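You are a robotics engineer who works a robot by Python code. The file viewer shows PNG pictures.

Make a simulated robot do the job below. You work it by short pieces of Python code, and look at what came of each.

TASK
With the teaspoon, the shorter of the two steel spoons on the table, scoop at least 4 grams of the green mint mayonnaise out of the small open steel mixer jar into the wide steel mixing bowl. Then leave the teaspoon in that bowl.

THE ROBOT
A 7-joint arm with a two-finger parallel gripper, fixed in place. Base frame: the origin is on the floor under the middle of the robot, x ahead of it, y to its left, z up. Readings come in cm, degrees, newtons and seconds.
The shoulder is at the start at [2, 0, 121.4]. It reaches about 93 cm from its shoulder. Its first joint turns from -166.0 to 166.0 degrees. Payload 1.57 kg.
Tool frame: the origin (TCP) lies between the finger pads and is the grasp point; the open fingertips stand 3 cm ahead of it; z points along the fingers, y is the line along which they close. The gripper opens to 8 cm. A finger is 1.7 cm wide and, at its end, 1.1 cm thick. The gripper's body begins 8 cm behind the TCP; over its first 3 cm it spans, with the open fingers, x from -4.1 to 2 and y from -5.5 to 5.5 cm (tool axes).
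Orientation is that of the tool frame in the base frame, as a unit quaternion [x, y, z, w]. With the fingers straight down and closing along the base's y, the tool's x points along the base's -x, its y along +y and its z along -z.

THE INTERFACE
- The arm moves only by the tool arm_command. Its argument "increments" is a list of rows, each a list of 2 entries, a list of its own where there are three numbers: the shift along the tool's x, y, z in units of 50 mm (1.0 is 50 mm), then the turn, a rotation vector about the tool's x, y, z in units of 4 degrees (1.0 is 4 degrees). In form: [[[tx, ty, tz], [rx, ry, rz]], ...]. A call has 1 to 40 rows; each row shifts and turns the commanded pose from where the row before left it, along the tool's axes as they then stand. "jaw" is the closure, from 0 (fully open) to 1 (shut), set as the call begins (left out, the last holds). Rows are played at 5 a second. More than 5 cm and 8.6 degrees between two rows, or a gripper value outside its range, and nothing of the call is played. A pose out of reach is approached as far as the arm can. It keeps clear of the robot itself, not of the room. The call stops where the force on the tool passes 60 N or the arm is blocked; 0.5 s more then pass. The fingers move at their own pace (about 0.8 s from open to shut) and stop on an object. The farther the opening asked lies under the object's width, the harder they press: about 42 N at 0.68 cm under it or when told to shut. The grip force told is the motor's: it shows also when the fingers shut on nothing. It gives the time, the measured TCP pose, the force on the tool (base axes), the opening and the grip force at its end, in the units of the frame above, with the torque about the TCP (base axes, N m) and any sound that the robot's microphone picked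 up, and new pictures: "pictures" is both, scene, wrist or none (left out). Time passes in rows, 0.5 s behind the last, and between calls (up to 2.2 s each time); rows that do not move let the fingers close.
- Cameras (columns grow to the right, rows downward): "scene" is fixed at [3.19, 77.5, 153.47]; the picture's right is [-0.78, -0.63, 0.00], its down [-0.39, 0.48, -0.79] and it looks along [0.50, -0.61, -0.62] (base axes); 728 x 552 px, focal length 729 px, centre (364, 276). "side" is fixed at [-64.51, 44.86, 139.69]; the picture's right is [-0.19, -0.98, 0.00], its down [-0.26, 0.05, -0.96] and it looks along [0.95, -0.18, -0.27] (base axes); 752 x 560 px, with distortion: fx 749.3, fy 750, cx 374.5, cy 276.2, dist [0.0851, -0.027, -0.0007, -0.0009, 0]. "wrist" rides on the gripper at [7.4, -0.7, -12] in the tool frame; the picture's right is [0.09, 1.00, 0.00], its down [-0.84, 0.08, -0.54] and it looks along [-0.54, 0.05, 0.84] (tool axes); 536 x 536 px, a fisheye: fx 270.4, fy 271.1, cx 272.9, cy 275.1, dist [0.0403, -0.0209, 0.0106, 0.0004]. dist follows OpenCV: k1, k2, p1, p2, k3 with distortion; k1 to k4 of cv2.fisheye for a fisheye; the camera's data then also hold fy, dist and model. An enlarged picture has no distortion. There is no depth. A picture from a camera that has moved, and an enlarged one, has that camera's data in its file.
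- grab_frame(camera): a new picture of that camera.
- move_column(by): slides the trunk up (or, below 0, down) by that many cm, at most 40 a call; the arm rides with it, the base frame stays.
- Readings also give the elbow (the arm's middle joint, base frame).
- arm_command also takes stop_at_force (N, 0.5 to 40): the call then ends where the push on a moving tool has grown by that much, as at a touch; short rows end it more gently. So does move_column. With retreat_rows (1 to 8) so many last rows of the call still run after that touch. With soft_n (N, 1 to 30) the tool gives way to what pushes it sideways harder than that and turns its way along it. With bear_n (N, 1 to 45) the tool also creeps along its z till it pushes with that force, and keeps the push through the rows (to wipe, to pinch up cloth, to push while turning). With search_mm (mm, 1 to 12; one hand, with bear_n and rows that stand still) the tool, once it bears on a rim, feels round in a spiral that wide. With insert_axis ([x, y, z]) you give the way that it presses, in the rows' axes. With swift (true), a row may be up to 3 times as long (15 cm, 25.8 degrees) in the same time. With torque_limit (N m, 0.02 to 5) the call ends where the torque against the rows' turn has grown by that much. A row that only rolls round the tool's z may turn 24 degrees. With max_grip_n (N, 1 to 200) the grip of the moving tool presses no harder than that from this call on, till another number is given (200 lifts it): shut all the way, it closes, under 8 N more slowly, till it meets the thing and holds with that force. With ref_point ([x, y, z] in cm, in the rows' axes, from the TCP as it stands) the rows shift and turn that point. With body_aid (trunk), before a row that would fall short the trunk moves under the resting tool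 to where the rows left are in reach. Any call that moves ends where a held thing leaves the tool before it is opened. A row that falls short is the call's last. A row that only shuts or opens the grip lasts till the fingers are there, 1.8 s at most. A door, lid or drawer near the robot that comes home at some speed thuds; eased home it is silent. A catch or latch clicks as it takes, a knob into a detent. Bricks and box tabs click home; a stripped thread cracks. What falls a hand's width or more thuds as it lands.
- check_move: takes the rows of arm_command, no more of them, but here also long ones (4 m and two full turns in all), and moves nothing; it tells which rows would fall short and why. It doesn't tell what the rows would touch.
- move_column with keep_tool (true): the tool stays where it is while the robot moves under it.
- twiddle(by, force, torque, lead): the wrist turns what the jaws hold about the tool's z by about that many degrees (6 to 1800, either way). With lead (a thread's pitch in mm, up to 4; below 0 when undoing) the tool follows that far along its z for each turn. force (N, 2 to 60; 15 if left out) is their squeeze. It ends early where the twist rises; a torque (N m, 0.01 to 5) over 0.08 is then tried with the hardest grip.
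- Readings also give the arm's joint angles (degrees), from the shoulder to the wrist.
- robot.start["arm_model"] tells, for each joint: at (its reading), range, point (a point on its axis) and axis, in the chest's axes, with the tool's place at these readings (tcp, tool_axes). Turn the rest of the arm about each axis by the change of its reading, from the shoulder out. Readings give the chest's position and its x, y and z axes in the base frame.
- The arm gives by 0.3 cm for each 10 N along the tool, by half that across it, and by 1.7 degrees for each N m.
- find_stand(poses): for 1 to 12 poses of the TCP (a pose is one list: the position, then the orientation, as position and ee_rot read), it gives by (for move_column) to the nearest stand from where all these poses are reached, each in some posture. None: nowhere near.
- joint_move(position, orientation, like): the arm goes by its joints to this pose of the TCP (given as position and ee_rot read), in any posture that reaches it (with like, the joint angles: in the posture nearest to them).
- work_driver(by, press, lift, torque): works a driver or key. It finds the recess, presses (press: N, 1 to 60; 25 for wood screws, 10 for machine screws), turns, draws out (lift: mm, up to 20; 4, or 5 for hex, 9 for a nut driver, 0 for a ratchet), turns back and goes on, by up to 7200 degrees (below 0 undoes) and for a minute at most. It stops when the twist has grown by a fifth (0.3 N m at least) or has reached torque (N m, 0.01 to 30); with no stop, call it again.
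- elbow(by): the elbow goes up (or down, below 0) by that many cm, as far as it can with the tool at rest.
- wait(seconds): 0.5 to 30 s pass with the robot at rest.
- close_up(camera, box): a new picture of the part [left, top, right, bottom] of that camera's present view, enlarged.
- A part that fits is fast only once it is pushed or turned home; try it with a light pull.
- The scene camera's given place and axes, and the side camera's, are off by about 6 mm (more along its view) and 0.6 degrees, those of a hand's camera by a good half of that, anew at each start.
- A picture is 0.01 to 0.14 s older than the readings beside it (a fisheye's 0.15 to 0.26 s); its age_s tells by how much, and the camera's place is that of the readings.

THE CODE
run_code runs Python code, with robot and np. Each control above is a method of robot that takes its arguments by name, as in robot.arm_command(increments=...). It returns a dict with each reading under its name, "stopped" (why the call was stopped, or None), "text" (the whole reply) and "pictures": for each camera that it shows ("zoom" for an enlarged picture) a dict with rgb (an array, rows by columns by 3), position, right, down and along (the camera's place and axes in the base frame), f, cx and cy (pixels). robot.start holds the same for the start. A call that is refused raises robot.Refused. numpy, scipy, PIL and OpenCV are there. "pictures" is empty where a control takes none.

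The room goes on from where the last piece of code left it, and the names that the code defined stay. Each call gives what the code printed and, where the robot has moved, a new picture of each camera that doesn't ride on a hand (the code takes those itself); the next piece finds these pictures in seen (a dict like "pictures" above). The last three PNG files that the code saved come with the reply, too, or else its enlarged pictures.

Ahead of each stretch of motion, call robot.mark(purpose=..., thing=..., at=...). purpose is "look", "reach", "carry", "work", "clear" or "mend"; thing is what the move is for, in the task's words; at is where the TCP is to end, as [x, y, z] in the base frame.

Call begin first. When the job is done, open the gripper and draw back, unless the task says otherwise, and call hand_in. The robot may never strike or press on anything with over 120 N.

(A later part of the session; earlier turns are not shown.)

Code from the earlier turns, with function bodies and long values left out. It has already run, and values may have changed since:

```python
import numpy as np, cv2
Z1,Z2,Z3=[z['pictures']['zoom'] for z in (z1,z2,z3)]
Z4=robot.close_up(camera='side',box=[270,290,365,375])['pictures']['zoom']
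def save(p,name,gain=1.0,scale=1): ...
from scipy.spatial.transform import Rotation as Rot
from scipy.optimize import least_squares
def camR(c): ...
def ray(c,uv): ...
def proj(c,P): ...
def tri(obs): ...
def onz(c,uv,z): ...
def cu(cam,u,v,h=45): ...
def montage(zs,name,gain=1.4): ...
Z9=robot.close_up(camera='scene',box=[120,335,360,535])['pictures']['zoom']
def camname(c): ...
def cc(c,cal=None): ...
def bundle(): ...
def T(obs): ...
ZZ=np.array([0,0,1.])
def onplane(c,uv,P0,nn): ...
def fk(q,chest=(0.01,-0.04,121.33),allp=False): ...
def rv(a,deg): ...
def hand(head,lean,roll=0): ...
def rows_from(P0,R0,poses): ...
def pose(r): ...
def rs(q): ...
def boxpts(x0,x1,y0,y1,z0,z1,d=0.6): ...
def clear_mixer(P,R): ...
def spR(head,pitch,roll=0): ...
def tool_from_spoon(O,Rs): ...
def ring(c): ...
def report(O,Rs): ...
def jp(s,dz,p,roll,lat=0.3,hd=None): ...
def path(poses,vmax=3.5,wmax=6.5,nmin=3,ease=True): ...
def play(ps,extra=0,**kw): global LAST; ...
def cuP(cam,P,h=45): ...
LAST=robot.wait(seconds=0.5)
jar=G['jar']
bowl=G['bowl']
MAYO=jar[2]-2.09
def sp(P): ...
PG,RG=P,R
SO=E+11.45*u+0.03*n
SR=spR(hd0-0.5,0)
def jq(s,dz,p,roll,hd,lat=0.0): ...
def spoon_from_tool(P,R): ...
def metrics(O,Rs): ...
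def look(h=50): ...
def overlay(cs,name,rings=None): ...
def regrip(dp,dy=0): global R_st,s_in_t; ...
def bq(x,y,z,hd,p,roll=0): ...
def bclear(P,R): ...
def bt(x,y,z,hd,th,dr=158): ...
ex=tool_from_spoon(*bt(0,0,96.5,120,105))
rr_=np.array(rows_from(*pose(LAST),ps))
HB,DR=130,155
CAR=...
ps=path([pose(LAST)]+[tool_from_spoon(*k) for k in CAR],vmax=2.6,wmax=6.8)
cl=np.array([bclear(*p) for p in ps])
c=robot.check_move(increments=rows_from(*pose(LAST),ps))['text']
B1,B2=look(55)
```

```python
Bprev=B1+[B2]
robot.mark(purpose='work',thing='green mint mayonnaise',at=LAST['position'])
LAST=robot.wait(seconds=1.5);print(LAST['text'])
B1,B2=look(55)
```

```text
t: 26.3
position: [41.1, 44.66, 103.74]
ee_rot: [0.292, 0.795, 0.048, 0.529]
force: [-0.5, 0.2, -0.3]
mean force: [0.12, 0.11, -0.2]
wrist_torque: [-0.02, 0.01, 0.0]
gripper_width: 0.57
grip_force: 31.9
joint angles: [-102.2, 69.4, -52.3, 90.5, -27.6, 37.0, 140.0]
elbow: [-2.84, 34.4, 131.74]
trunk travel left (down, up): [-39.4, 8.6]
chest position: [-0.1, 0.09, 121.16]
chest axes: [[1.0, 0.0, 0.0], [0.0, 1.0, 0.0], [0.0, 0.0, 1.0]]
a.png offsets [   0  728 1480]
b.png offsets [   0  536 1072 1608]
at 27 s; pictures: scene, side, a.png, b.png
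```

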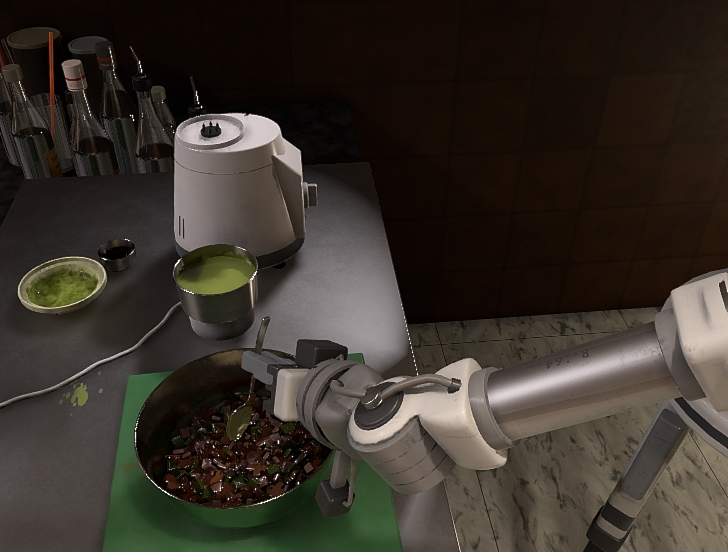

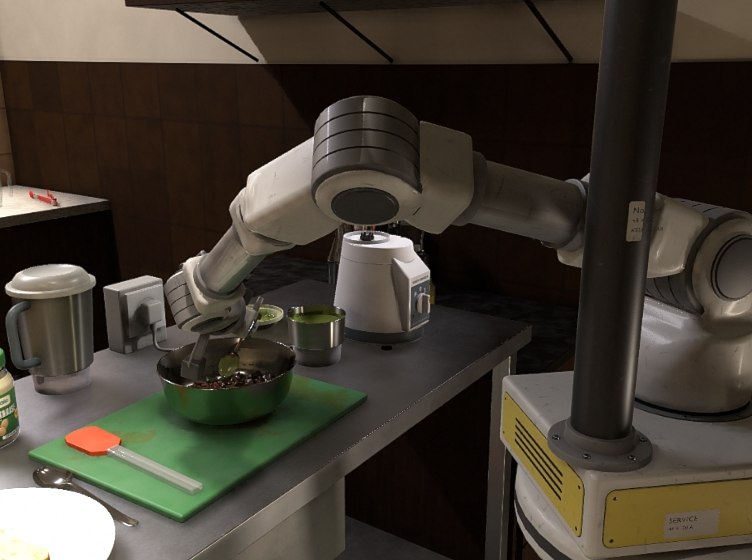

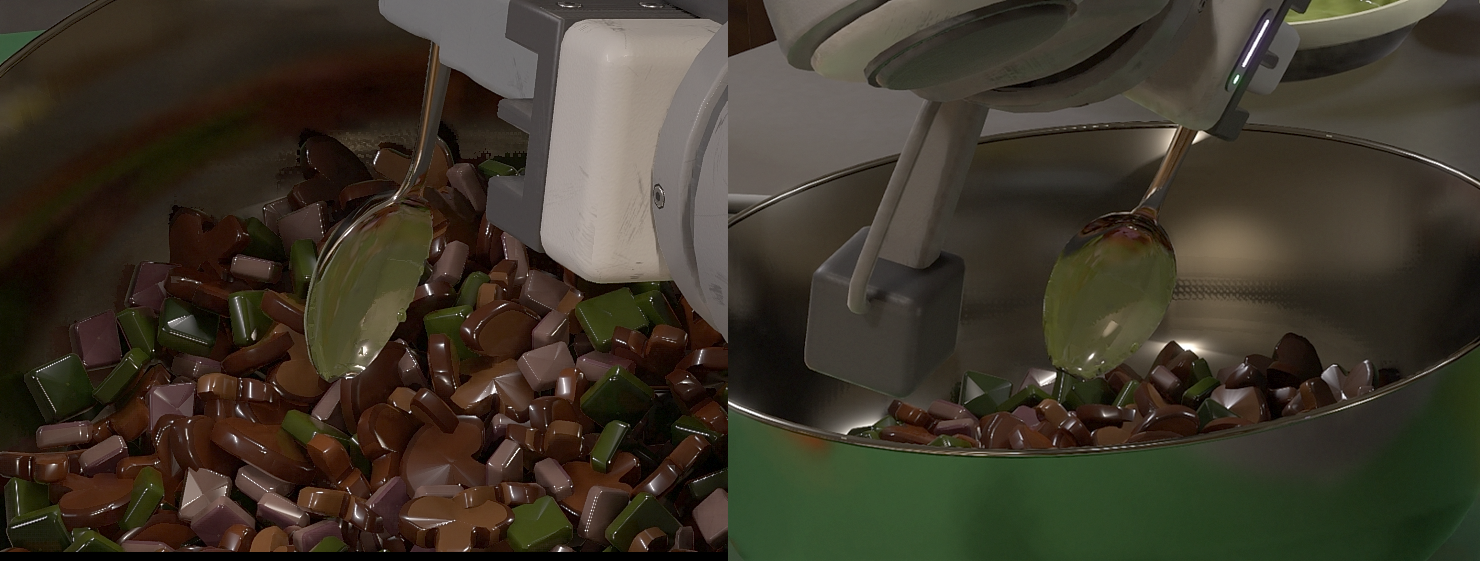

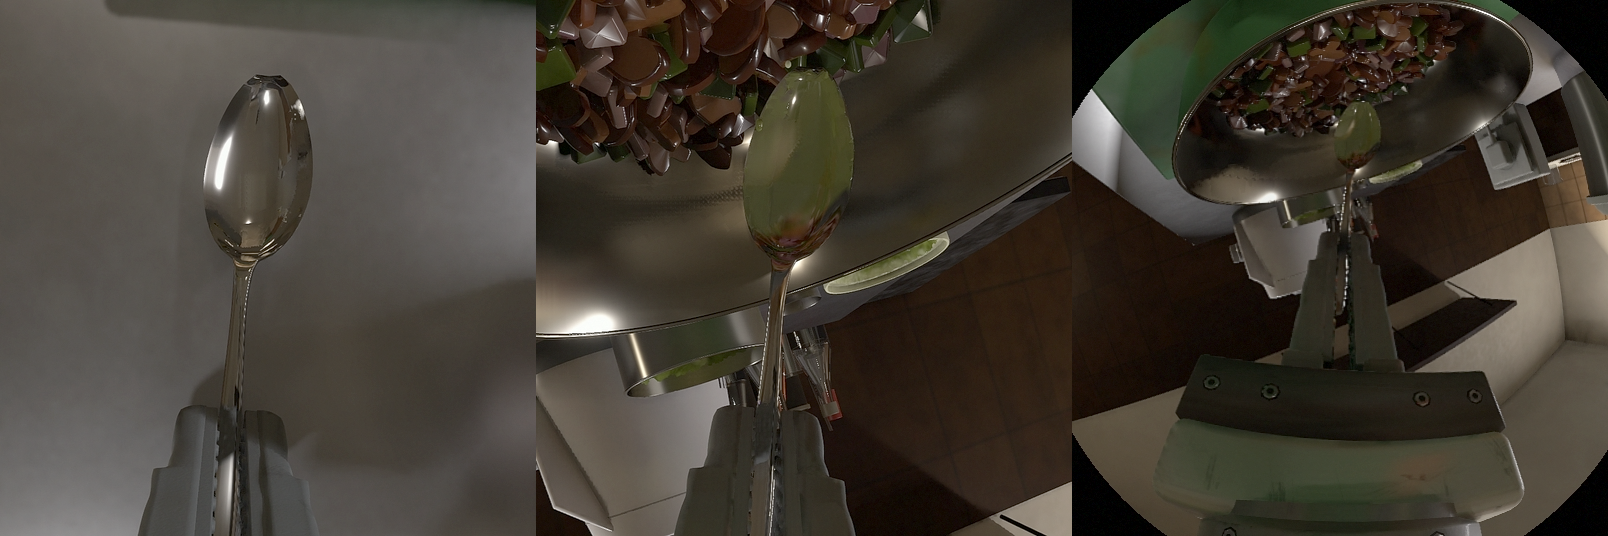

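```python
O,Rs=spoon_from_tool(*pose(LAST));tp=O+Rs@[2.2,.4,0];print(tp)
DROP1=np.array([tp[0],tp[1],90.2])
D1=[cuP('scene',DROP1,35),cuP('wrist',DROP1,50)];montage(D1,'a.png',1.7)
print([proj(cc(c),DROP1) for c in D1])
Z9b=robot.close_up(camera='scene',box=[120,335,360,535])['pictures']['zoom']
save(np.hstack([Z9['rgb'][220:480,200:500],Z9b['rgb'][220:480,200:500]]),'b.png',1.8,2.5)
```

```text
[43.16 47.79 94.43]
a.png offsets [   0  728 1264]
[array([[366.68, 277.36]]), array([[277.94, 328.99]])]
at 29 s; pictures: a.png, b.png
```

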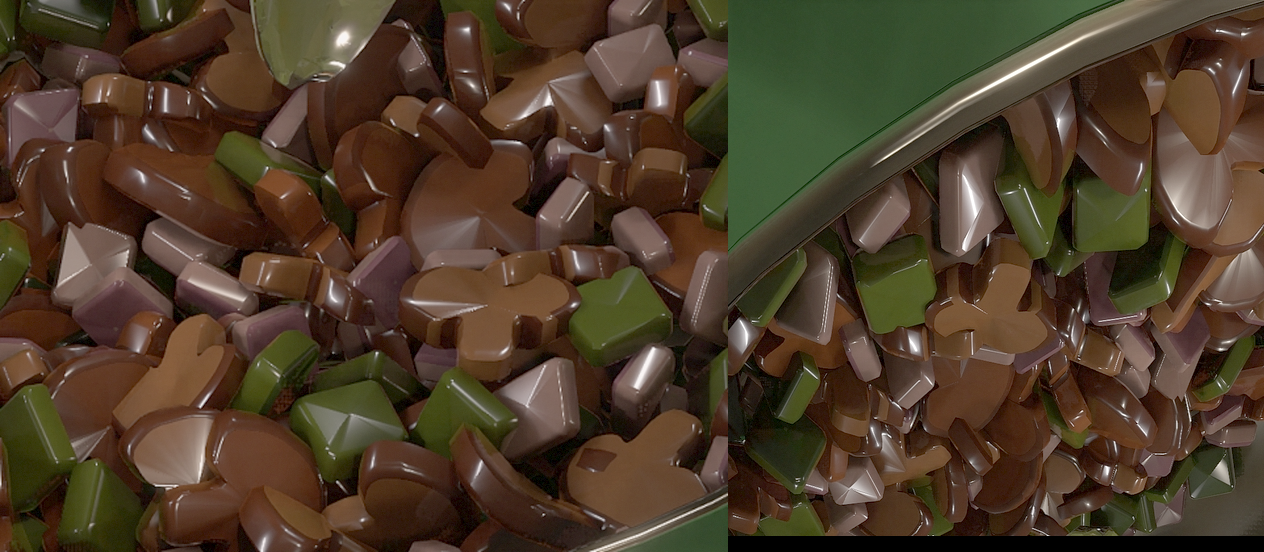

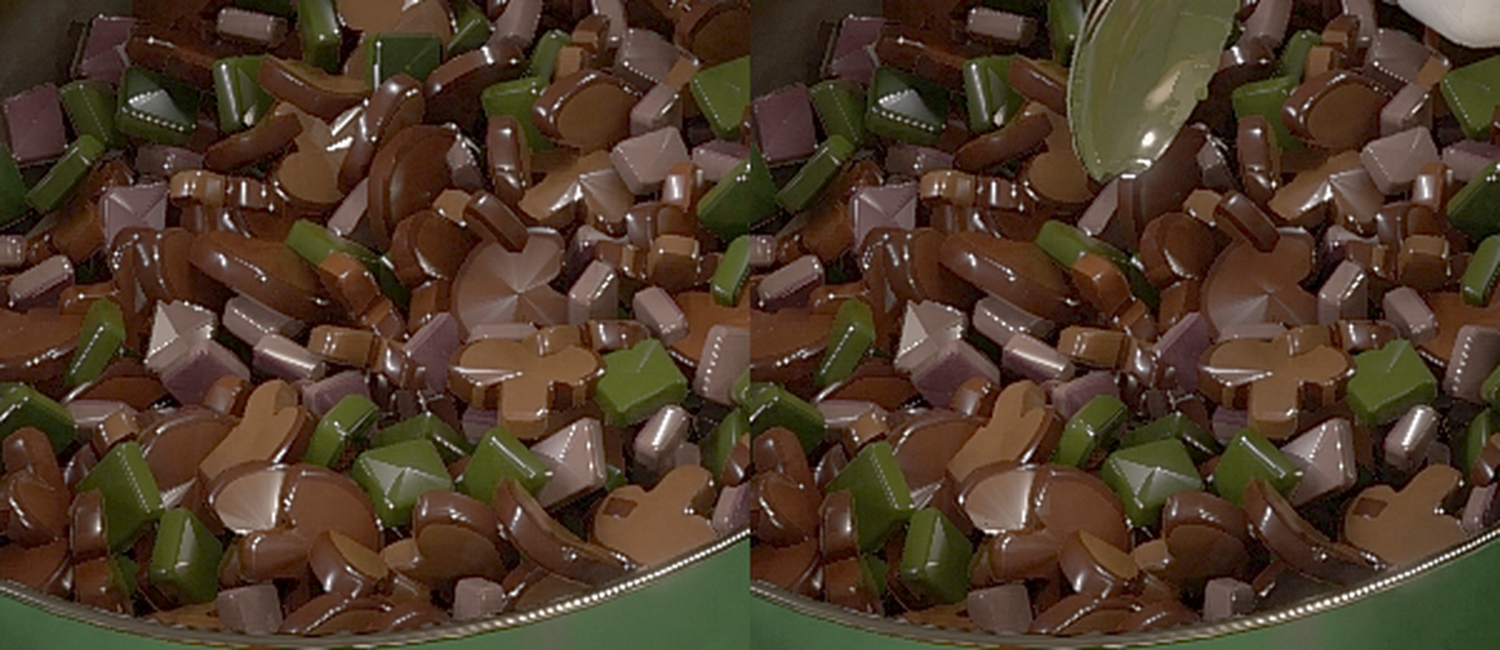

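```python
Pd=np.array([63.41,28.77,99.64]);Rd=Rot.from_quat([0.72,0.684,-0.021,0.115]).as_matrix()
s0=RG.T@(SO-PG);Rst0=RG.T@SR
Od,Rsd=Pd+Rd@s0,Rd@Rst0
Cd=[cuP('scene',Od,50),cuP('side',Od,40)]
t=T([(Cd[0],(437,198)),(Cd[1],(1183-728,230))]);print('neck at dip',t,Rsd.T@(t[0]-Od))
Pk=np.array([63.62,25.53,104.72]);Rk=Rot.from_quat([0.651,0.73,-0.066,0.198]).as_matrix()
Ok,Rsk=Pk+Rk@s0,Rk@Rst0;Ck=[cuP('scene',Ok,50),cuP('side',Ok,40)]
t=T([(Ck[0],(413,193)),(Ck[1],(1167-728,221))]);print('neck before',t,Rsk.T@(t[0]-Ok))
Pk=np.array([61.65,26.47,100.82]);Rk=Rot.from_quat([0.794,0.566,0.183,-0.126]).as_matrix()
Ok,Rsk=Pk+Rk@s0,Rk@Rst0;Ck=[cuP('scene',Ok,45),cuP('side',Ok,36)]
t=T([(Ck[0],(473,233)),(Ck[1],(1206-728,277))]);print('neck after',t,Rsk.T@(t[0]-Ok))
O2,Rs2=spoon_from_tool(Pd,Rd);print(report(O2,Rs2))
for c,uv in((Z4,(370,398)),(Z3,(345,453))):
    print([(z,round(float(np.linalg.norm(onz(cc(c),uv,z)[:2]-jar[:2])),2)) for z in (91,91.3,91.6,92)])
save(robot.close_up(camera='scene',box=[100,230,340,410])['pictures']['zoom'],'a.png',1.4)
```

```text
neck at dip (array([63.91, 32.19, 95.29]), array([0.02, 0.02])) [-2.52  0.21  0.25]
neck before (array([64.05, 28.21, 99.62]), array([0.02, 0.02])) [-2.31  0.    0.14]
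neck after (array([63.46, 31.74, 99.62]), array([0.01, 0.01])) [-2.29  0.    0.48]
reach 67.3 mixer 5.1 handle-rim 0.87 fing-rim 0.80 fing-mayo 1.86 bowl r 4.83 top 0.98 low -1.74
[(91, 3.65), (91.3, 4.42), (91.6, 5.19), (92, 6.22)]
[(91, 4.22), (91.3, 4.56), (91.6, 4.9), (92, 5.35)]
at 32 s; pictures: a.png
```

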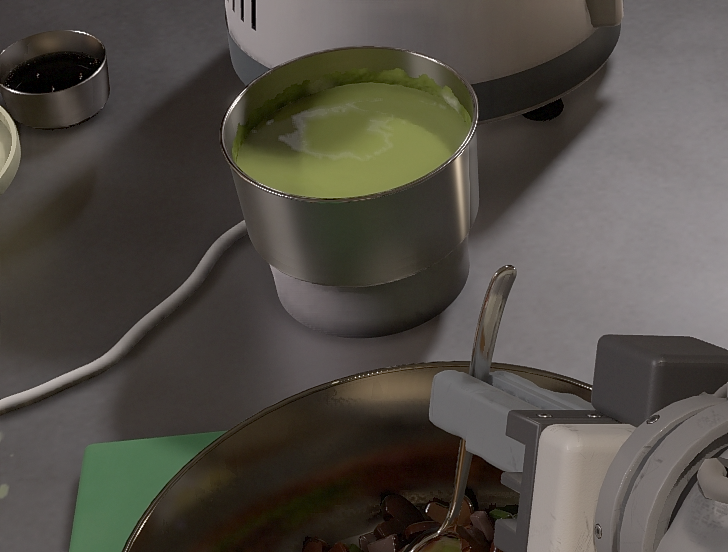

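```python
from scipy.ndimage import gaussian_filter,map_coordinates
def level_profile(c,a0,a1):
    c2=cc(c);az=np.arctan2(jar[1]-c['position'][1],jar[0]-c['position'][0])
    A=az+np.radians(np.linspace(a0,a1,240));zs=np.arange(MAYO-0.6,MAYO+0.6,0.01)
    AA,Zs=np.meshgrid(A,zs);P=np.c_[jar[0]+4.95*np.cos(AA.ravel()),jar[1]+4.95*np.sin(AA.ravel()),Zs.ravel()]
    uv=proj(c2,P);g=c['rgb'].astype(float)
    return zs,np.stack([map_coordinates(g[...,k],[uv[:,1],uv[:,0]],order=3).reshape(AA.shape) for k in range(3)],-1)
def level(name='a.png'):
    out=[]
    for ref,cam,box in((Z3,'scene',[155,225,285,345]),(Z4,'side',[270,290,365,375])):
        new=robot.close_up(camera=cam,box=box)['pictures']['zoom']
        es=[];ims=[]
        for c in(ref,new):
            zs,im=level_profile(c,-45,45);ims.append(im[::-1])
            g=-gaussian_filter(np.log(im[...,1]+5),(3,3),order=(1,0))
            w=g[35:85];i=w.argmax(0);es.append((zs[35:85][i],w.max(0)))
        d=es[1][0]-es[0][0];ok=(es[0][1]>.012)&(es[1][1]>.012)
        print(cam,'drop cm by sector',np.array([-np.median(d[k:k+30][ok[k:k+30]])*10 if ok[k:k+30].any() else np.nan for k in range(0,240,30)]),'mm; n',ok.sum(),'ml',-np.mean(np.sort(d[ok])[ok.sum()//4:-ok.sum()//4])*np.pi*4.95**2)
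        out.append(np.hstack(ims))
    save(np.clip(np.vstack(out),0,255).astype(np.uint8),name,1.5,3)
    return new
nw=level();save(np.vstack([Z4['rgb'][80:240,160:580],nw['rgb'][80:240,160:580]]),'b.png',1.4,2.5)
```

```text
scene drop cm by sector [  nan   nan   nan   nan   nan -1.15 -1.6  -0.4 ] mm; n 49 ml -7.922203281946647
side drop cm by sector [  nan   nan -2.7  -0.85 -1.7    nan -0.3  -1.  ] mm; n 93 ml -11.41265827485502
at 34 s; pictures: a.png, b.png
```

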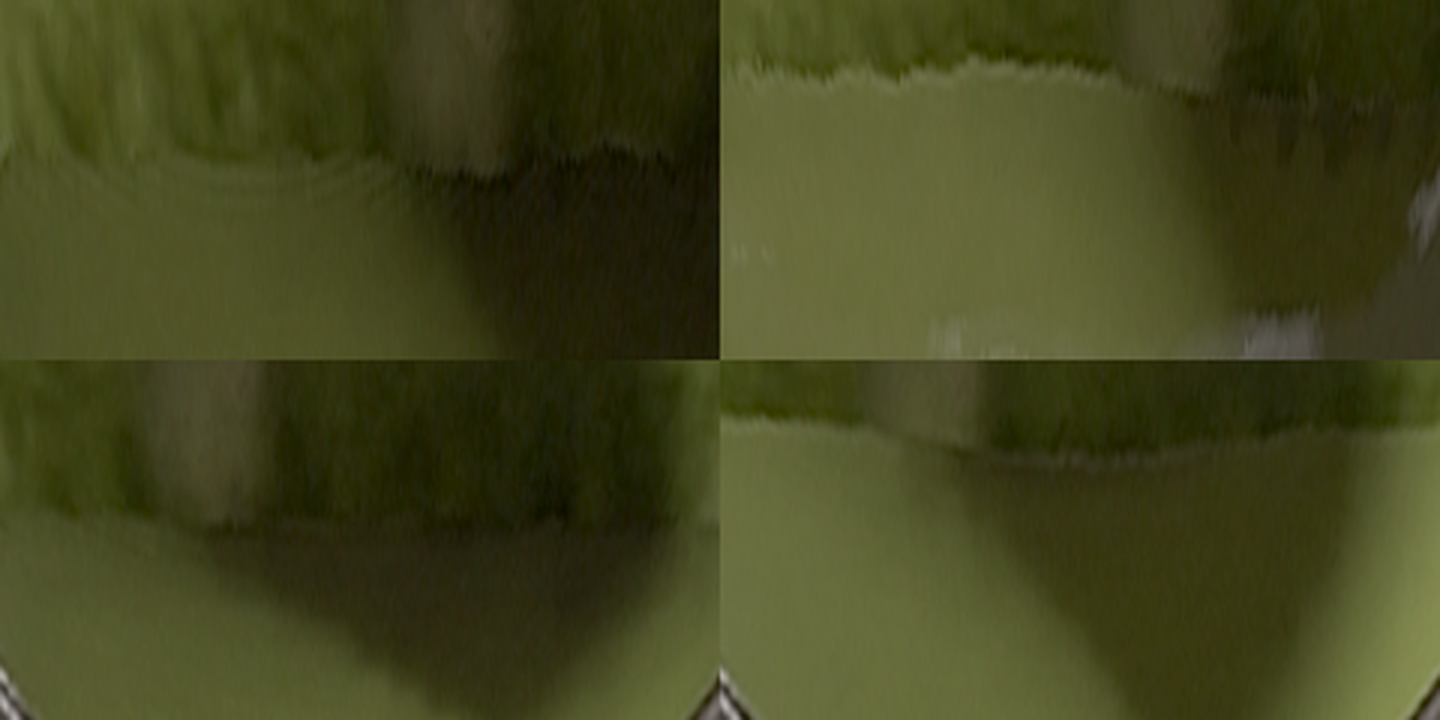

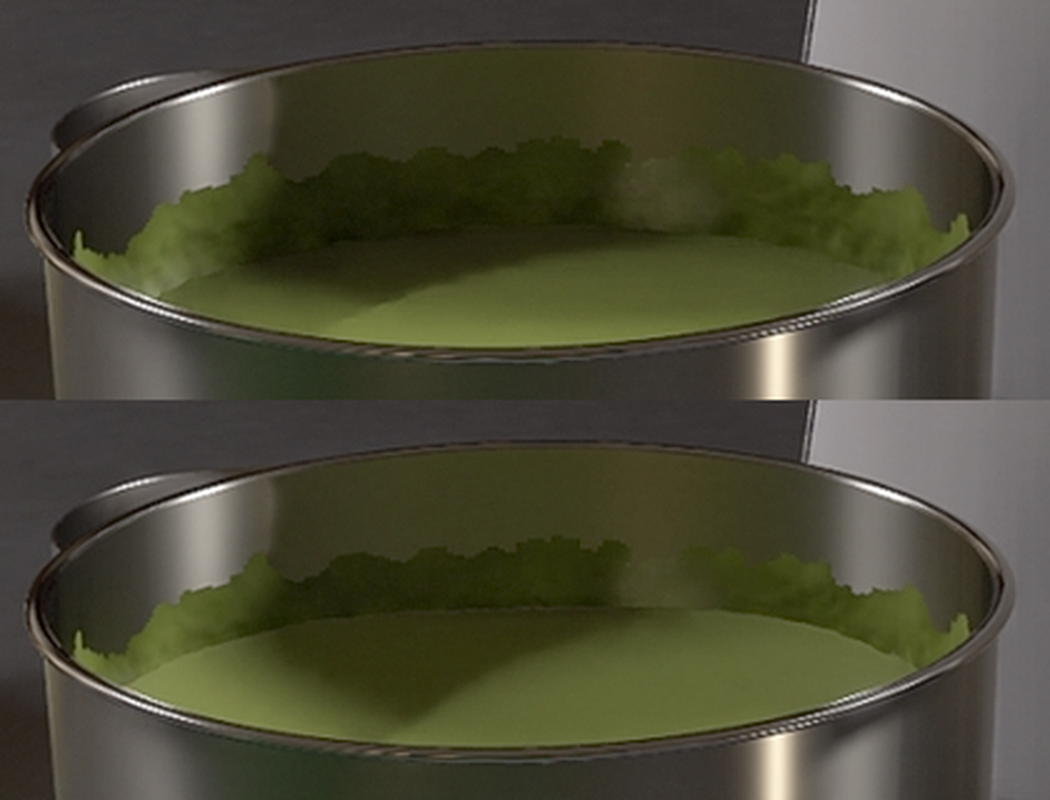

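```python
def jarpics(k=4):
    out=[]
    for cam,box in(('scene',[170,237,262,302]),('side',[280,295,355,335])):
        cs=[robot.close_up(camera=cam,box=box)['pictures']['zoom'] for _ in range(k)]
        c=dict(cs[0]);c['rgb']=np.mean([x['rgb'] for x in cs],0);out.append(c)
    return out
J1=jarpics()
K=[jq(-1.6,3.0,42,9,98),jq(-1.3,1.8,42,9,98),jq(-0.1,0.45,39,9,96),jq(1.4,-0.25,35,8,92,-.2),jq(2.45,-.6,30,7,87,-.3)]
KU=[jq(2.45,.25,25,5,82,-.3),jq(2.35,1.4,17,3,77,-.3),jq(2.3,2.9,7,1,73,-.1),jq(2.4,4.9,-4,0,72,.4)]
def back_to_jar():
    RET=[bt(0.5,-.5,99,HB-2,57,DR),(np.array([48.5,42.5,101.8]),spR(120,27,8)),(np.array([57,35,101.3]),spR(106,29,7)),jq(-1.7,5.3,39,9,99,.9),K[0]]
    ps=path([pose(LAST)]+[tool_from_spoon(*k) for k in RET],vmax=3.2,wmax=6.8)
    cl=np.array([bclear(*p) for p in ps]);print(len(ps),cl.min(0))
    ps2=path([ps[-1]]+[tool_from_spoon(*k) for k in K[1:]+KU],vmax=0.9,wmax=4)
    m=np.array([metrics(*spoon_from_tool(*p)) for p in ps2]);print(m.T,min(clear_mixer(*p) for p in ps2))
    c=robot.check_move(increments=rows_from(*pose(LAST),ps+ps2[1::2]))['text'];print(c)
    assert 'every row' in c and cl[:,:3].min()>1.3 and m[:,0].min()>0.4
    robot.mark(purpose='carry',thing='teaspoon',at=[float(x) for x in ps[-1][0]])
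    return play(ps)
def scoop():
    ps=path([pose(LAST)]+[tool_from_spoon(*k) for k in K[1:]+KU],vmax=0.9,wmax=4)
    robot.mark(purpose='work',thing='green mint mayonnaise',at=[float(x) for x in ps[-1][0]])
    return play(ps,stop_at_force=4)
r=back_to_jar()
B1,B2=look(50);overlay(B1,'a.png')
```

```text
19 [ 3.53  2.63  3.1  94.32]
[[ 2.97  2.77  2.49  2.16  1.77  1.21  0.9   0.48  0.54  0.51  0.46  0.43
   0.44  0.5   0.58  0.68  0.83  1.    1.14  1.23  1.26]
 [ 3.31  3.25  3.12  2.85  2.33  2.09  3.07  3.88  4.5   4.63  4.63  4.64
   4.65  4.67  4.68  4.71  4.78  4.82  4.85  4.87  4.87]
 [ 1.16  0.85  0.34 -0.3  -0.9  -1.37 -1.7  -1.95 -2.01 -1.52 -0.94 -0.43
   0.11  0.67  1.26  1.88  2.51  3.09  3.53  3.81  3.9 ]
 [67.05 67.06 67.09 67.12 67.08 67.24 67.71 67.91 67.91 67.77 67.43 66.83
  66.08 65.23 64.31 63.35 62.37 61.52 60.9  60.54 60.41]] 3.076324997916597
every row is in reach
t: 40.6
position: [63.68, 25.66, 104.05]
ee_rot: [0.643, 0.735, -0.085, 0.197]
force: [-0.3, -0.3, -0.9]
wrist_torque: [-0.01, 0.0, 0.02]
gripper_width: 0.57
grip_force: 32.5
joint angles: [-40.6, 66.6, -26.3, 47.0, -0.8, 70.3, 111.8]
elbow: [28.93, 21.15, 132.94]
joints allow a turn about the tool's z of: [70.0, -300.0]
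trunk travel left (down, up): [-39.4, 8.6]
chest position: [-0.11, 0.08, 121.16]
chest axes: [[1.0, 0.0, 0.0001], [0.0, 1.0, 0.0001], [-0.0001, -0.0001, 1.0]]
err [-0.13 -0.04 -0.03] [-0.19  0.19 -0.37]
a.png offsets [   0  728 1480]
b.png offsets [   0  536 1072 1608]
a.png offsets [   0  728 1480]
at 41 s; pictures: scene, side, b.png, a.png
```

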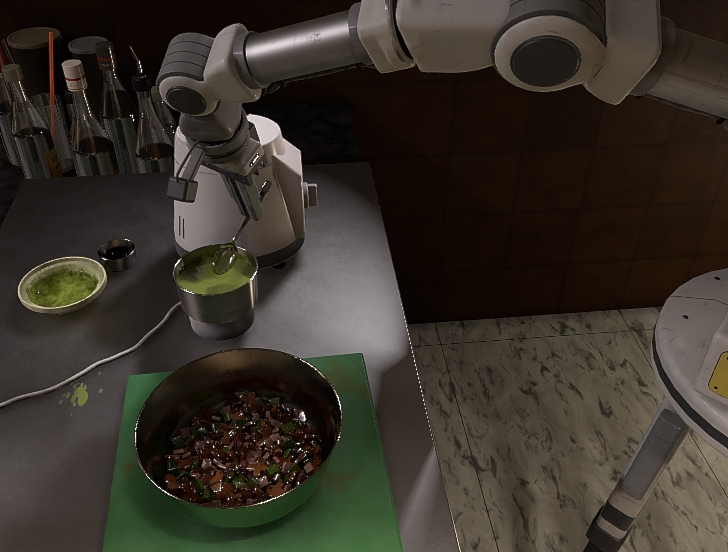

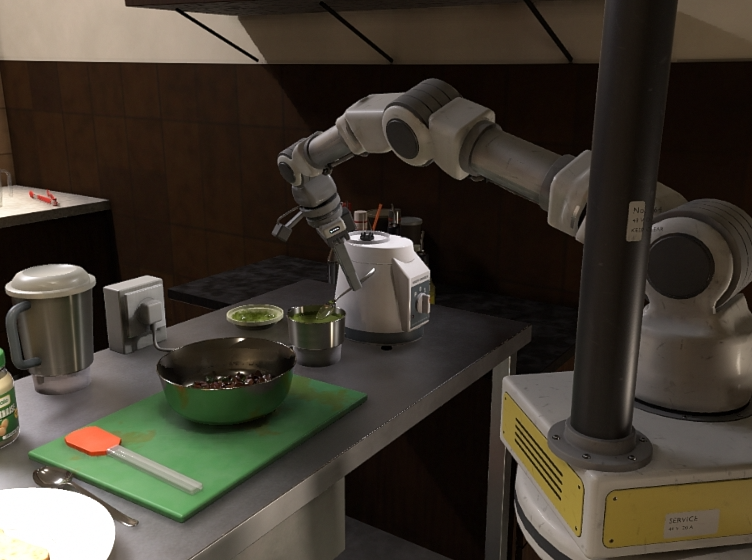

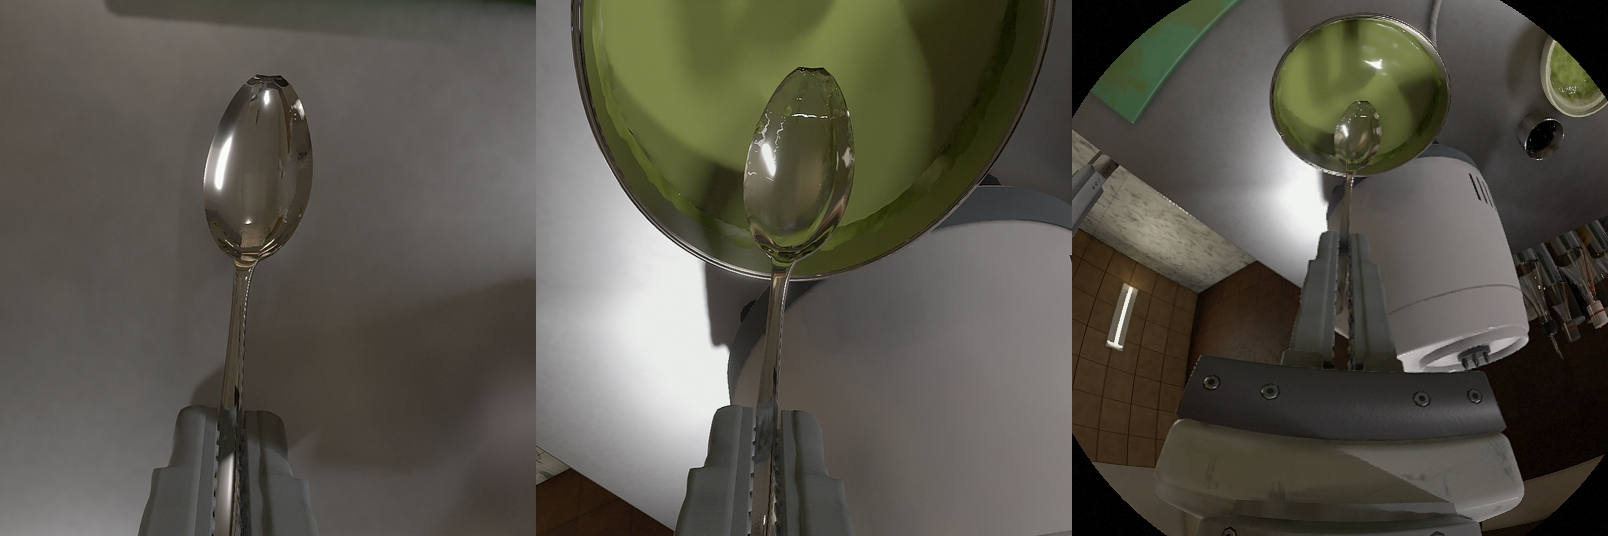

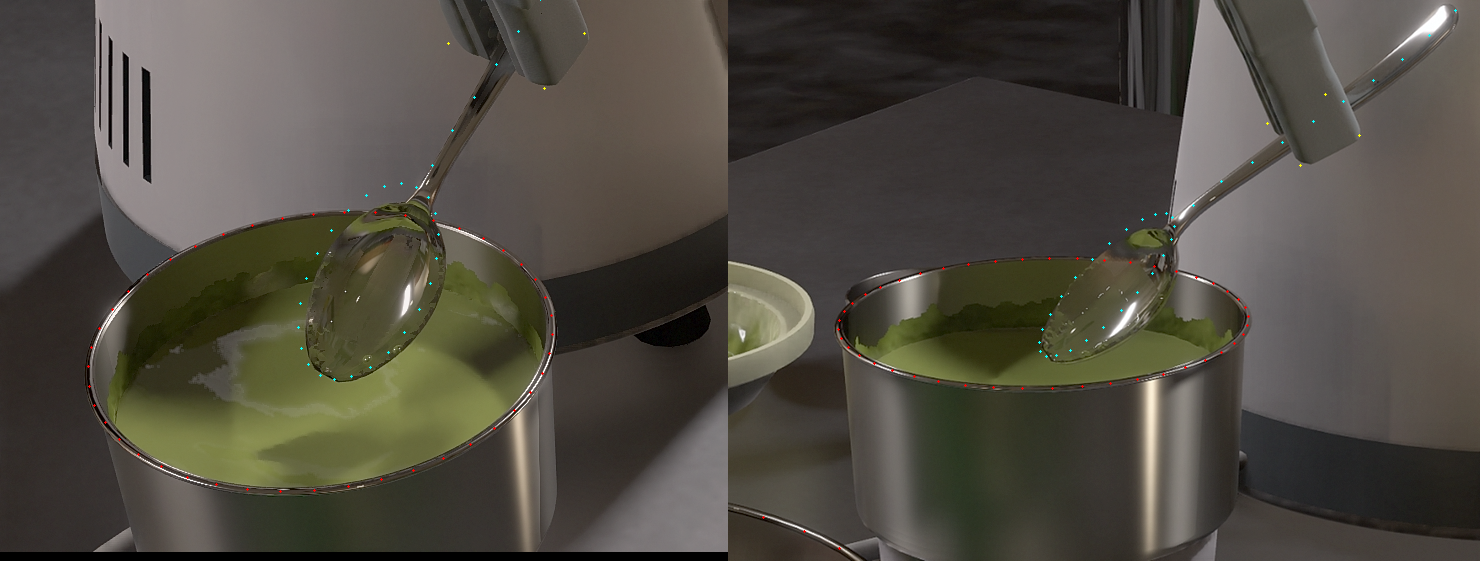

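```python
K[3]=jq(1.5,-0.2,35,8,92,-.2)
KU=[jq(2.45,.4,25,5,82,-.3),jq(2.35,1.55,17,3,77,-.3),jq(2.3,3.0,7,1,73,-.1),jq(2.4,4.9,-4,0,72,.4)]
r=scoop()
print(report(*spoon_from_tool(*pose(LAST))))
B1,B2=look(45);overlay(B1,'a.png')
O,Rs=spoon_from_tool(*pose(LAST))
D2=[cuP('scene',O,22),cuP('side',O,16)];montage(D2,'c.png')
for c in D2: print('px per cm',c['f']/((O-c['position'])@c['along']))
```

```text
t: 46.4
position: [61.73, 26.67, 100.89]
ee_rot: [0.782, 0.591, 0.158, -0.119]
force: [0.0, 0.6, -0.5]
wrist_torque: [0.0, 0.02, 0.0]
gripper_width: 0.16
grip_force: 25.1
joint angles: [-18.9, 54.2, -2.2, 73.3, 30.8, 43.6, 102.6]
elbow: [31.55, 10.16, 139.53]
joints allow a turn about the tool's z of: [80.0, -330.0]
trunk travel left (down, up): [-39.4, 8.6]
chest position: [-0.1, 0.09, 121.16]
chest axes: [[1.0, 0.0, 0.0], [0.0, 1.0, 0.0], [0.0, 0.0, 1.0]]
err [-0.26  0.02 -0.07] [0.18 0.04 0.09]
reach 60.2 mixer 4.0 handle-rim 1.44 fing-rim 1.20 fing-mayo 3.29 bowl r 4.85 top 4.87 low 3.86
a.png offsets [   0  728 1480]
b.png offsets [   0  536 1072 1608]
a.png offsets [   0  728 1480]
c.png offsets [   0  728 1480]
px per cm 101.54339982613212
px per cm 88.24630369645631
at 48 s; pictures: scene, side, b.png, a.png, c.png
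```

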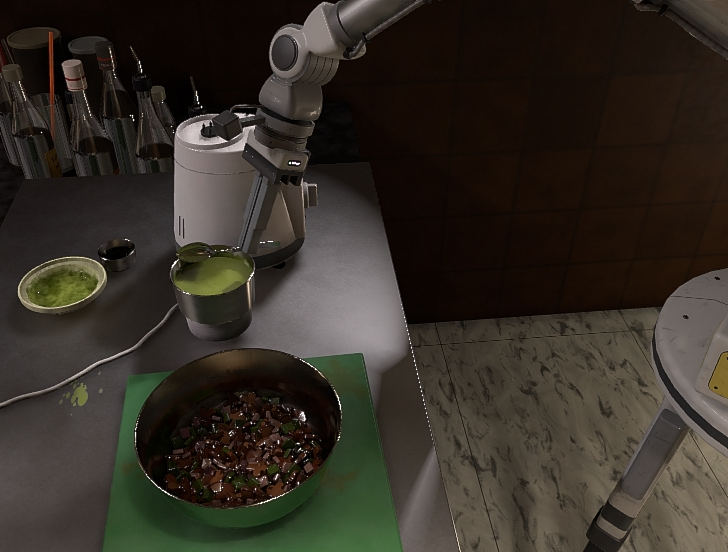

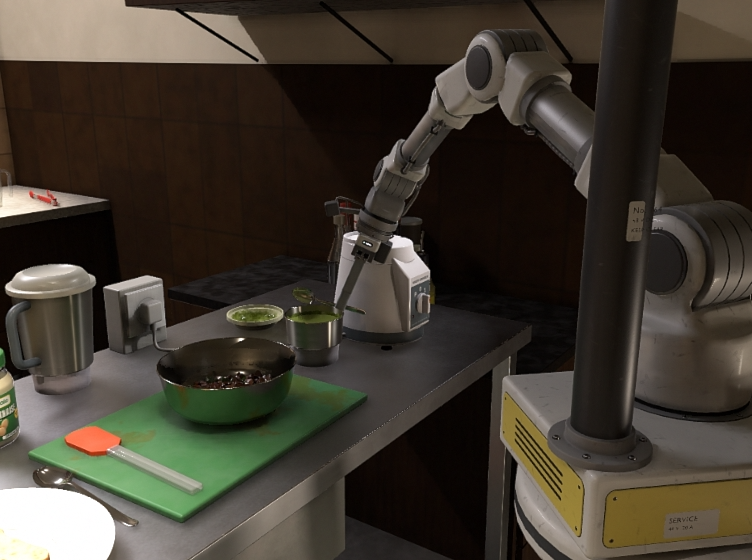

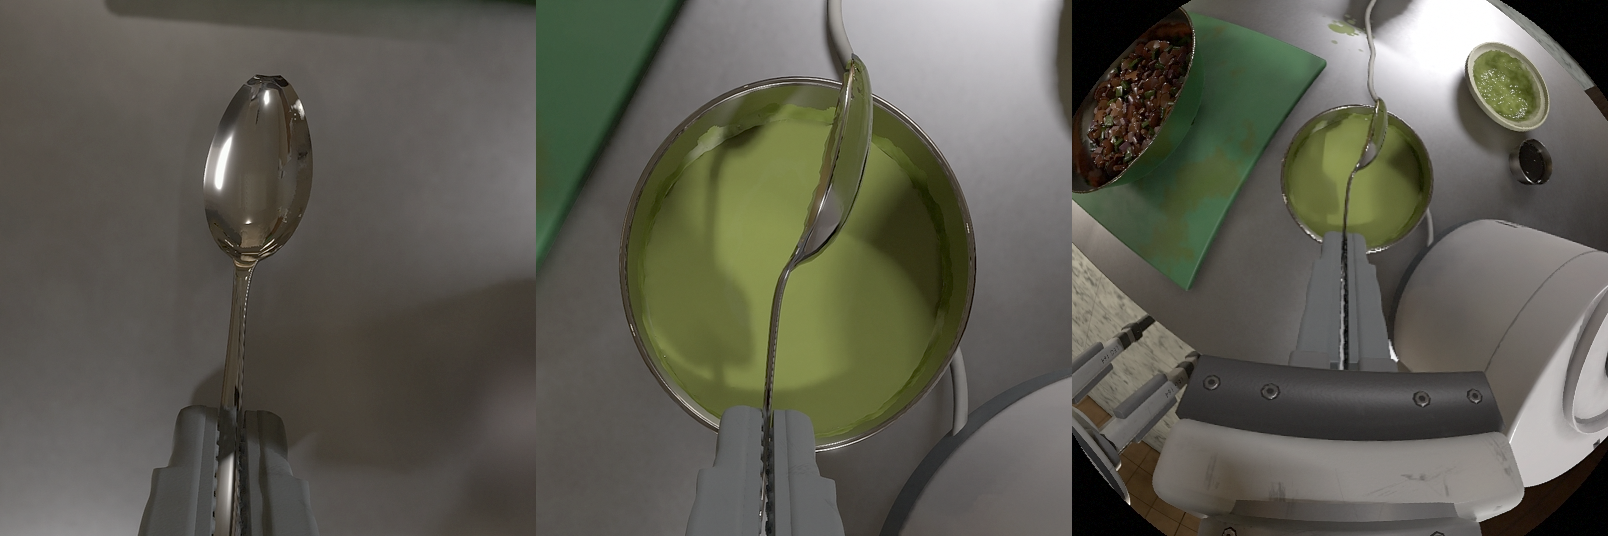

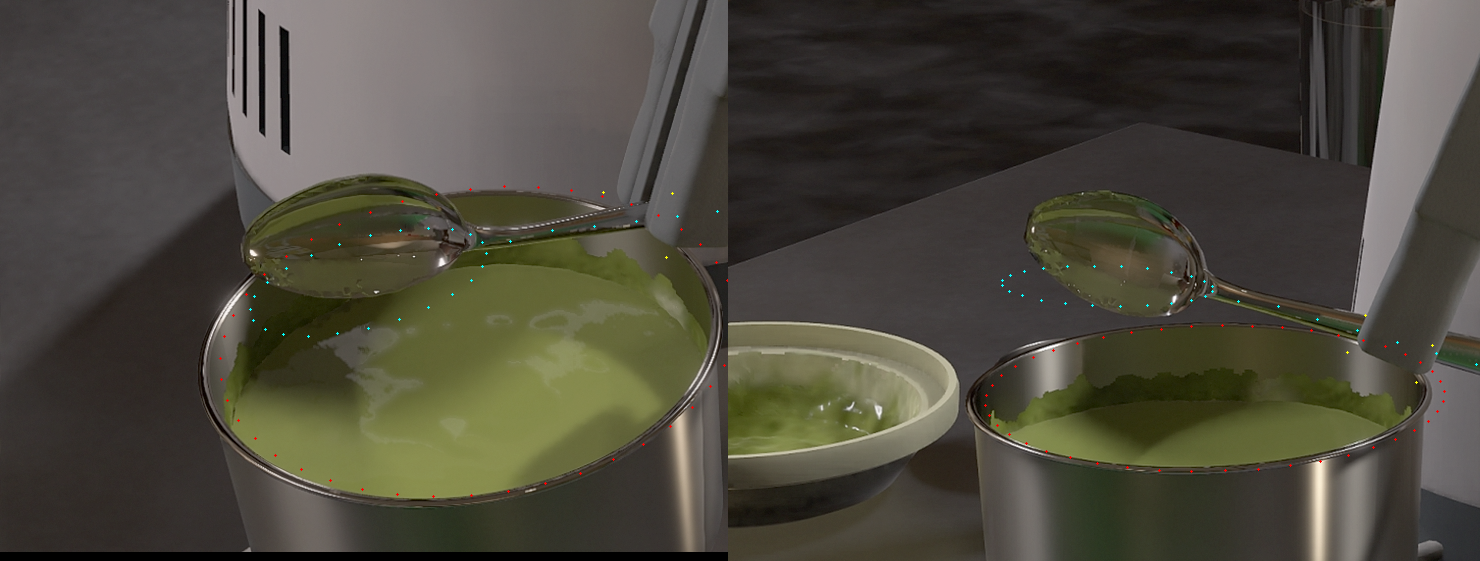

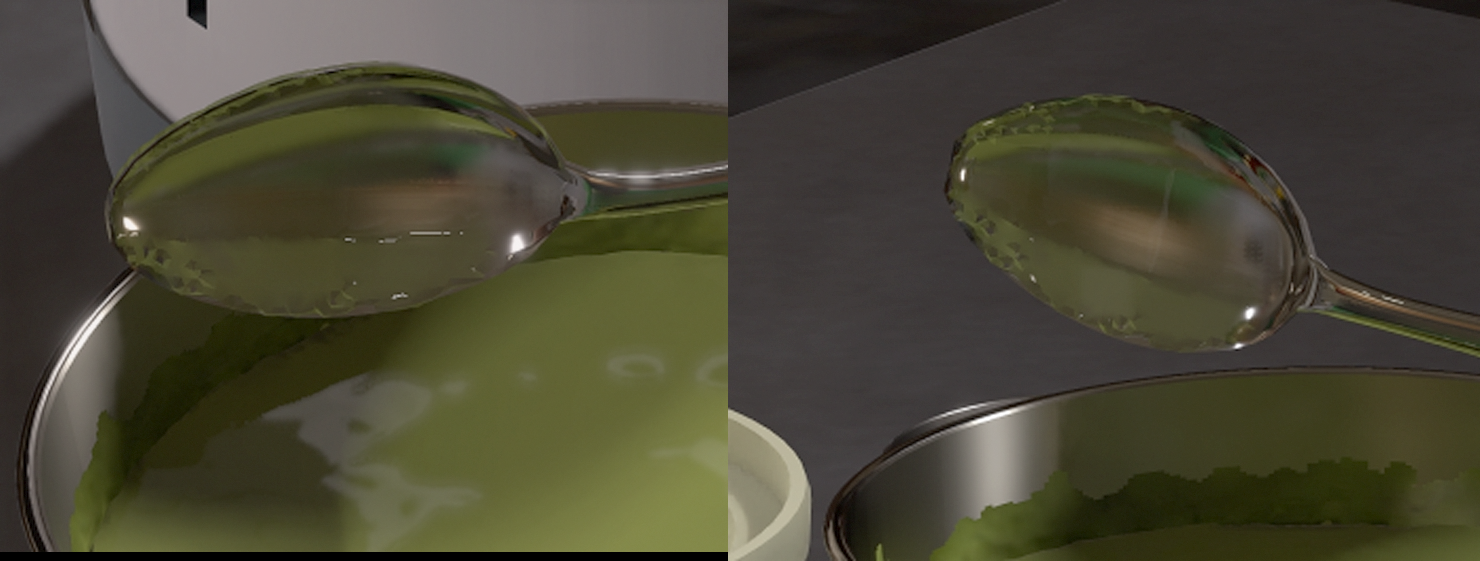

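```python
P,R=pose(LAST);ft=P+3*R[:,2]
F1=[cuP('scene',ft+2*Rs[:,0],50),cuP('side',ft+2*Rs[:,0],36)];F2=cu('wrist',285,200,130)
montage(F1,'a.png',1.6);save(F2,'b.png',1.5,1.5)
F3=[cuP('scene',ft,20),cuP('side',ft,15)];montage(F3,'c.png',1.7)
ob=[(B1[0],[(202,370),(215,422),(280,475),(420,504),(560,484),(680,410),(719,320),(690,252),(510,194),(232,302)]),(B1[1],[(969-728,404),(1010-728,442),(1180-728,472),(1350-728,454),(1428-728,400),(1200-728,325),(1030-728,353)]),(B2,[(623-536,265),(680-536,125),(795-536,79),(920-536,132),(973-536,265),(930-536,390),(830-536,446),(680-536,405)])]
f=lambda q:np.concatenate([[np.linalg.norm(onz(cc(c),uv,jar[2])[:2]-q[:2])-jar[3] for uv in uvs] for c,uvs in ob[:2]])
s=least_squares(f,jar[:2]);print(s.x,s.x-jar[:2],s.fun);jar_new=s.x
f=lambda q:np.concatenate([[np.linalg.norm(onz(cc(c),uv,q[2])[:2]-q[:2])-jar[3] for uv in uvs] for c,uvs in ob[2:]])
print(least_squares(f,jar[:3]).x)
```

```text
a.png offsets [   0  728 1480]
c.png offsets [   0  728 1480]
[63.94 31.99] [0.03 0.36] [ 0.06  0.08  0.02 -0.02  0.03 -0.06 -0.06  0.04 -0.03 -0.01  0.01 -0.07
  0.04  0.2   0.01  0.07 -0.01]
[64.06 32.27 96.67]
at 48 s; pictures: a.png, b.png, c.png
```

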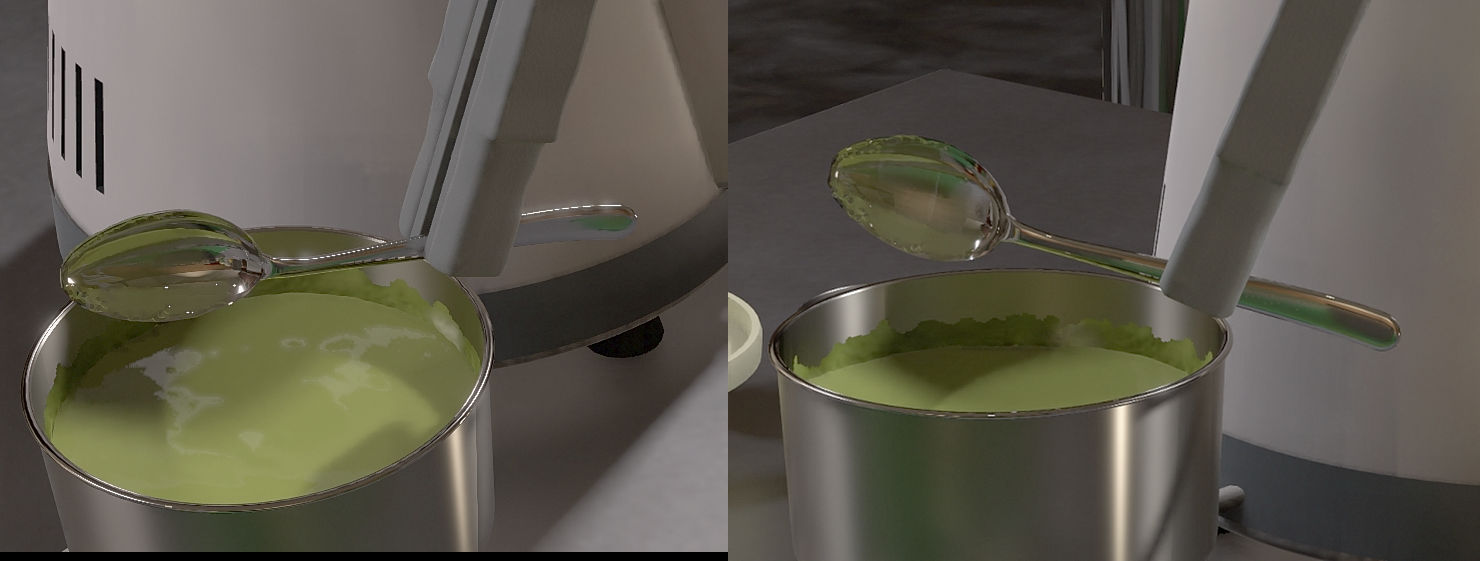

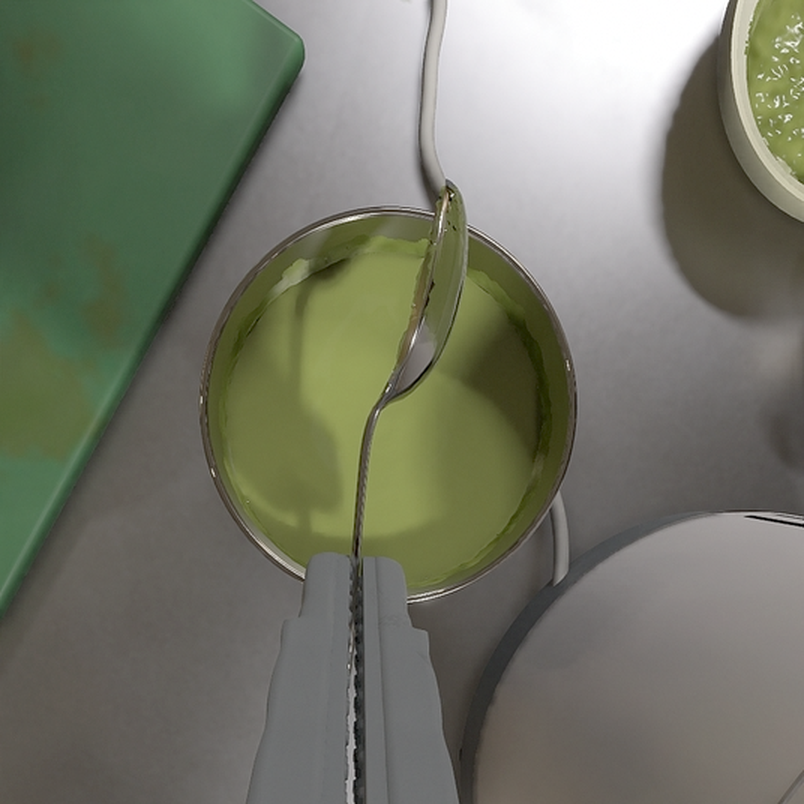

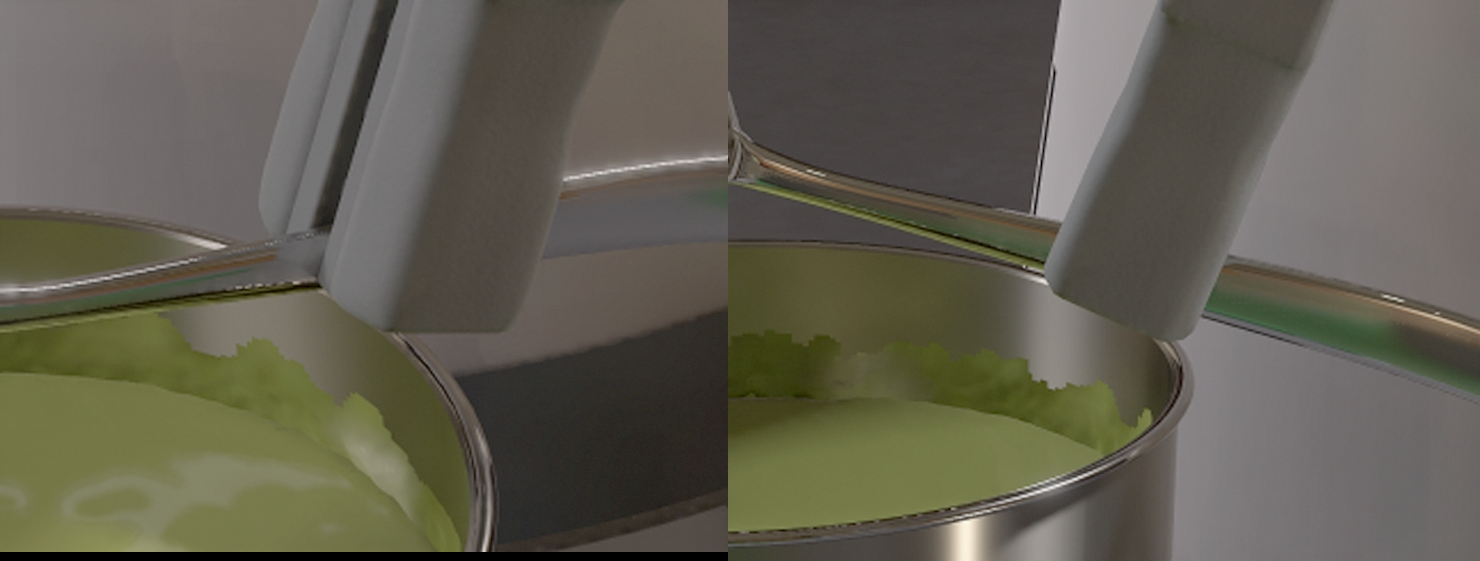

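```python
P,R=pose(LAST)
pts={'tip':[(F1[0],(62,283)),(F1[1],(829-728,172)),(F2,(447/1.5,182/1.5))],
'neck':[(F1[0],(268,268)),(F1[1],(1010-728,230)),(F2,(383/1.5,401/1.5))],
'end':[(F1[0],(637,217)),(F1[1],(1401-728,336))],
'hf':[(F3[0],(325,258)),(F3[1],(1053-728,246))],
'corner':[(F3[0],(318,284)),(F2,(350/1.5,556/1.5))]}
Q={}
for k,v in pts.items():
    a=T(v[:2]);b=T(v);Q[k]=R.T@(a[0]-P);print(k,Q[k],a[1],R.T@(b[0]-P),b[1])
# wrist-only: intersect with plane through the spoon's axis
for uv in ((447,182),(383,401),(357,556),(466,260),(452,335),(425,290)):
    o,d=ray(cc(F2),np.array(uv)/1.5);o=R.T@(o-P);d=R.T@d
    ax=Q['tip']-Q['end'];nn=np.array([-ax[2],0,ax[0]]);print(uv,o+d*((Q['neck']-o)@nn)/(d@nn))
print(np.degrees(np.arctan2(ax[2],ax[0])))
```

```text
tip [8.86 1.15 4.27] [0.05 0.05] [8.93 1.19 4.27] [0.09 0.09 0.15]
neck [4.43 0.24 3.43] [0.01 0.01] [4.52 0.31 3.46] [0.12 0.09 0.2 ]
end [-4.78 -0.29  1.77] [0.03 0.03] [-4.78 -0.29  1.77] [0.03 0.03]
hf [ 0.79 -0.22  2.65] [0.04 0.04] [ 0.79 -0.22  2.65] [0.04 0.04]
corner [ 0.81 -0.12  2.95] [0.08 0.08] [ 0.81 -0.12  2.95] [0.08 0.08]
(447, 182) [9.07 1.24 4.28]
(383, 401) [4.72 0.36 3.48]
(357, 556) [0.98 0.09 2.8 ]
(466, 260) [7.72 1.87 4.03]
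(452, 335) [6.24 1.79 3.76]
(425, 290) [7.07 1.04 3.92]
10.3897721347293
at 48 s; pictures: none, as the robot has not moved
```

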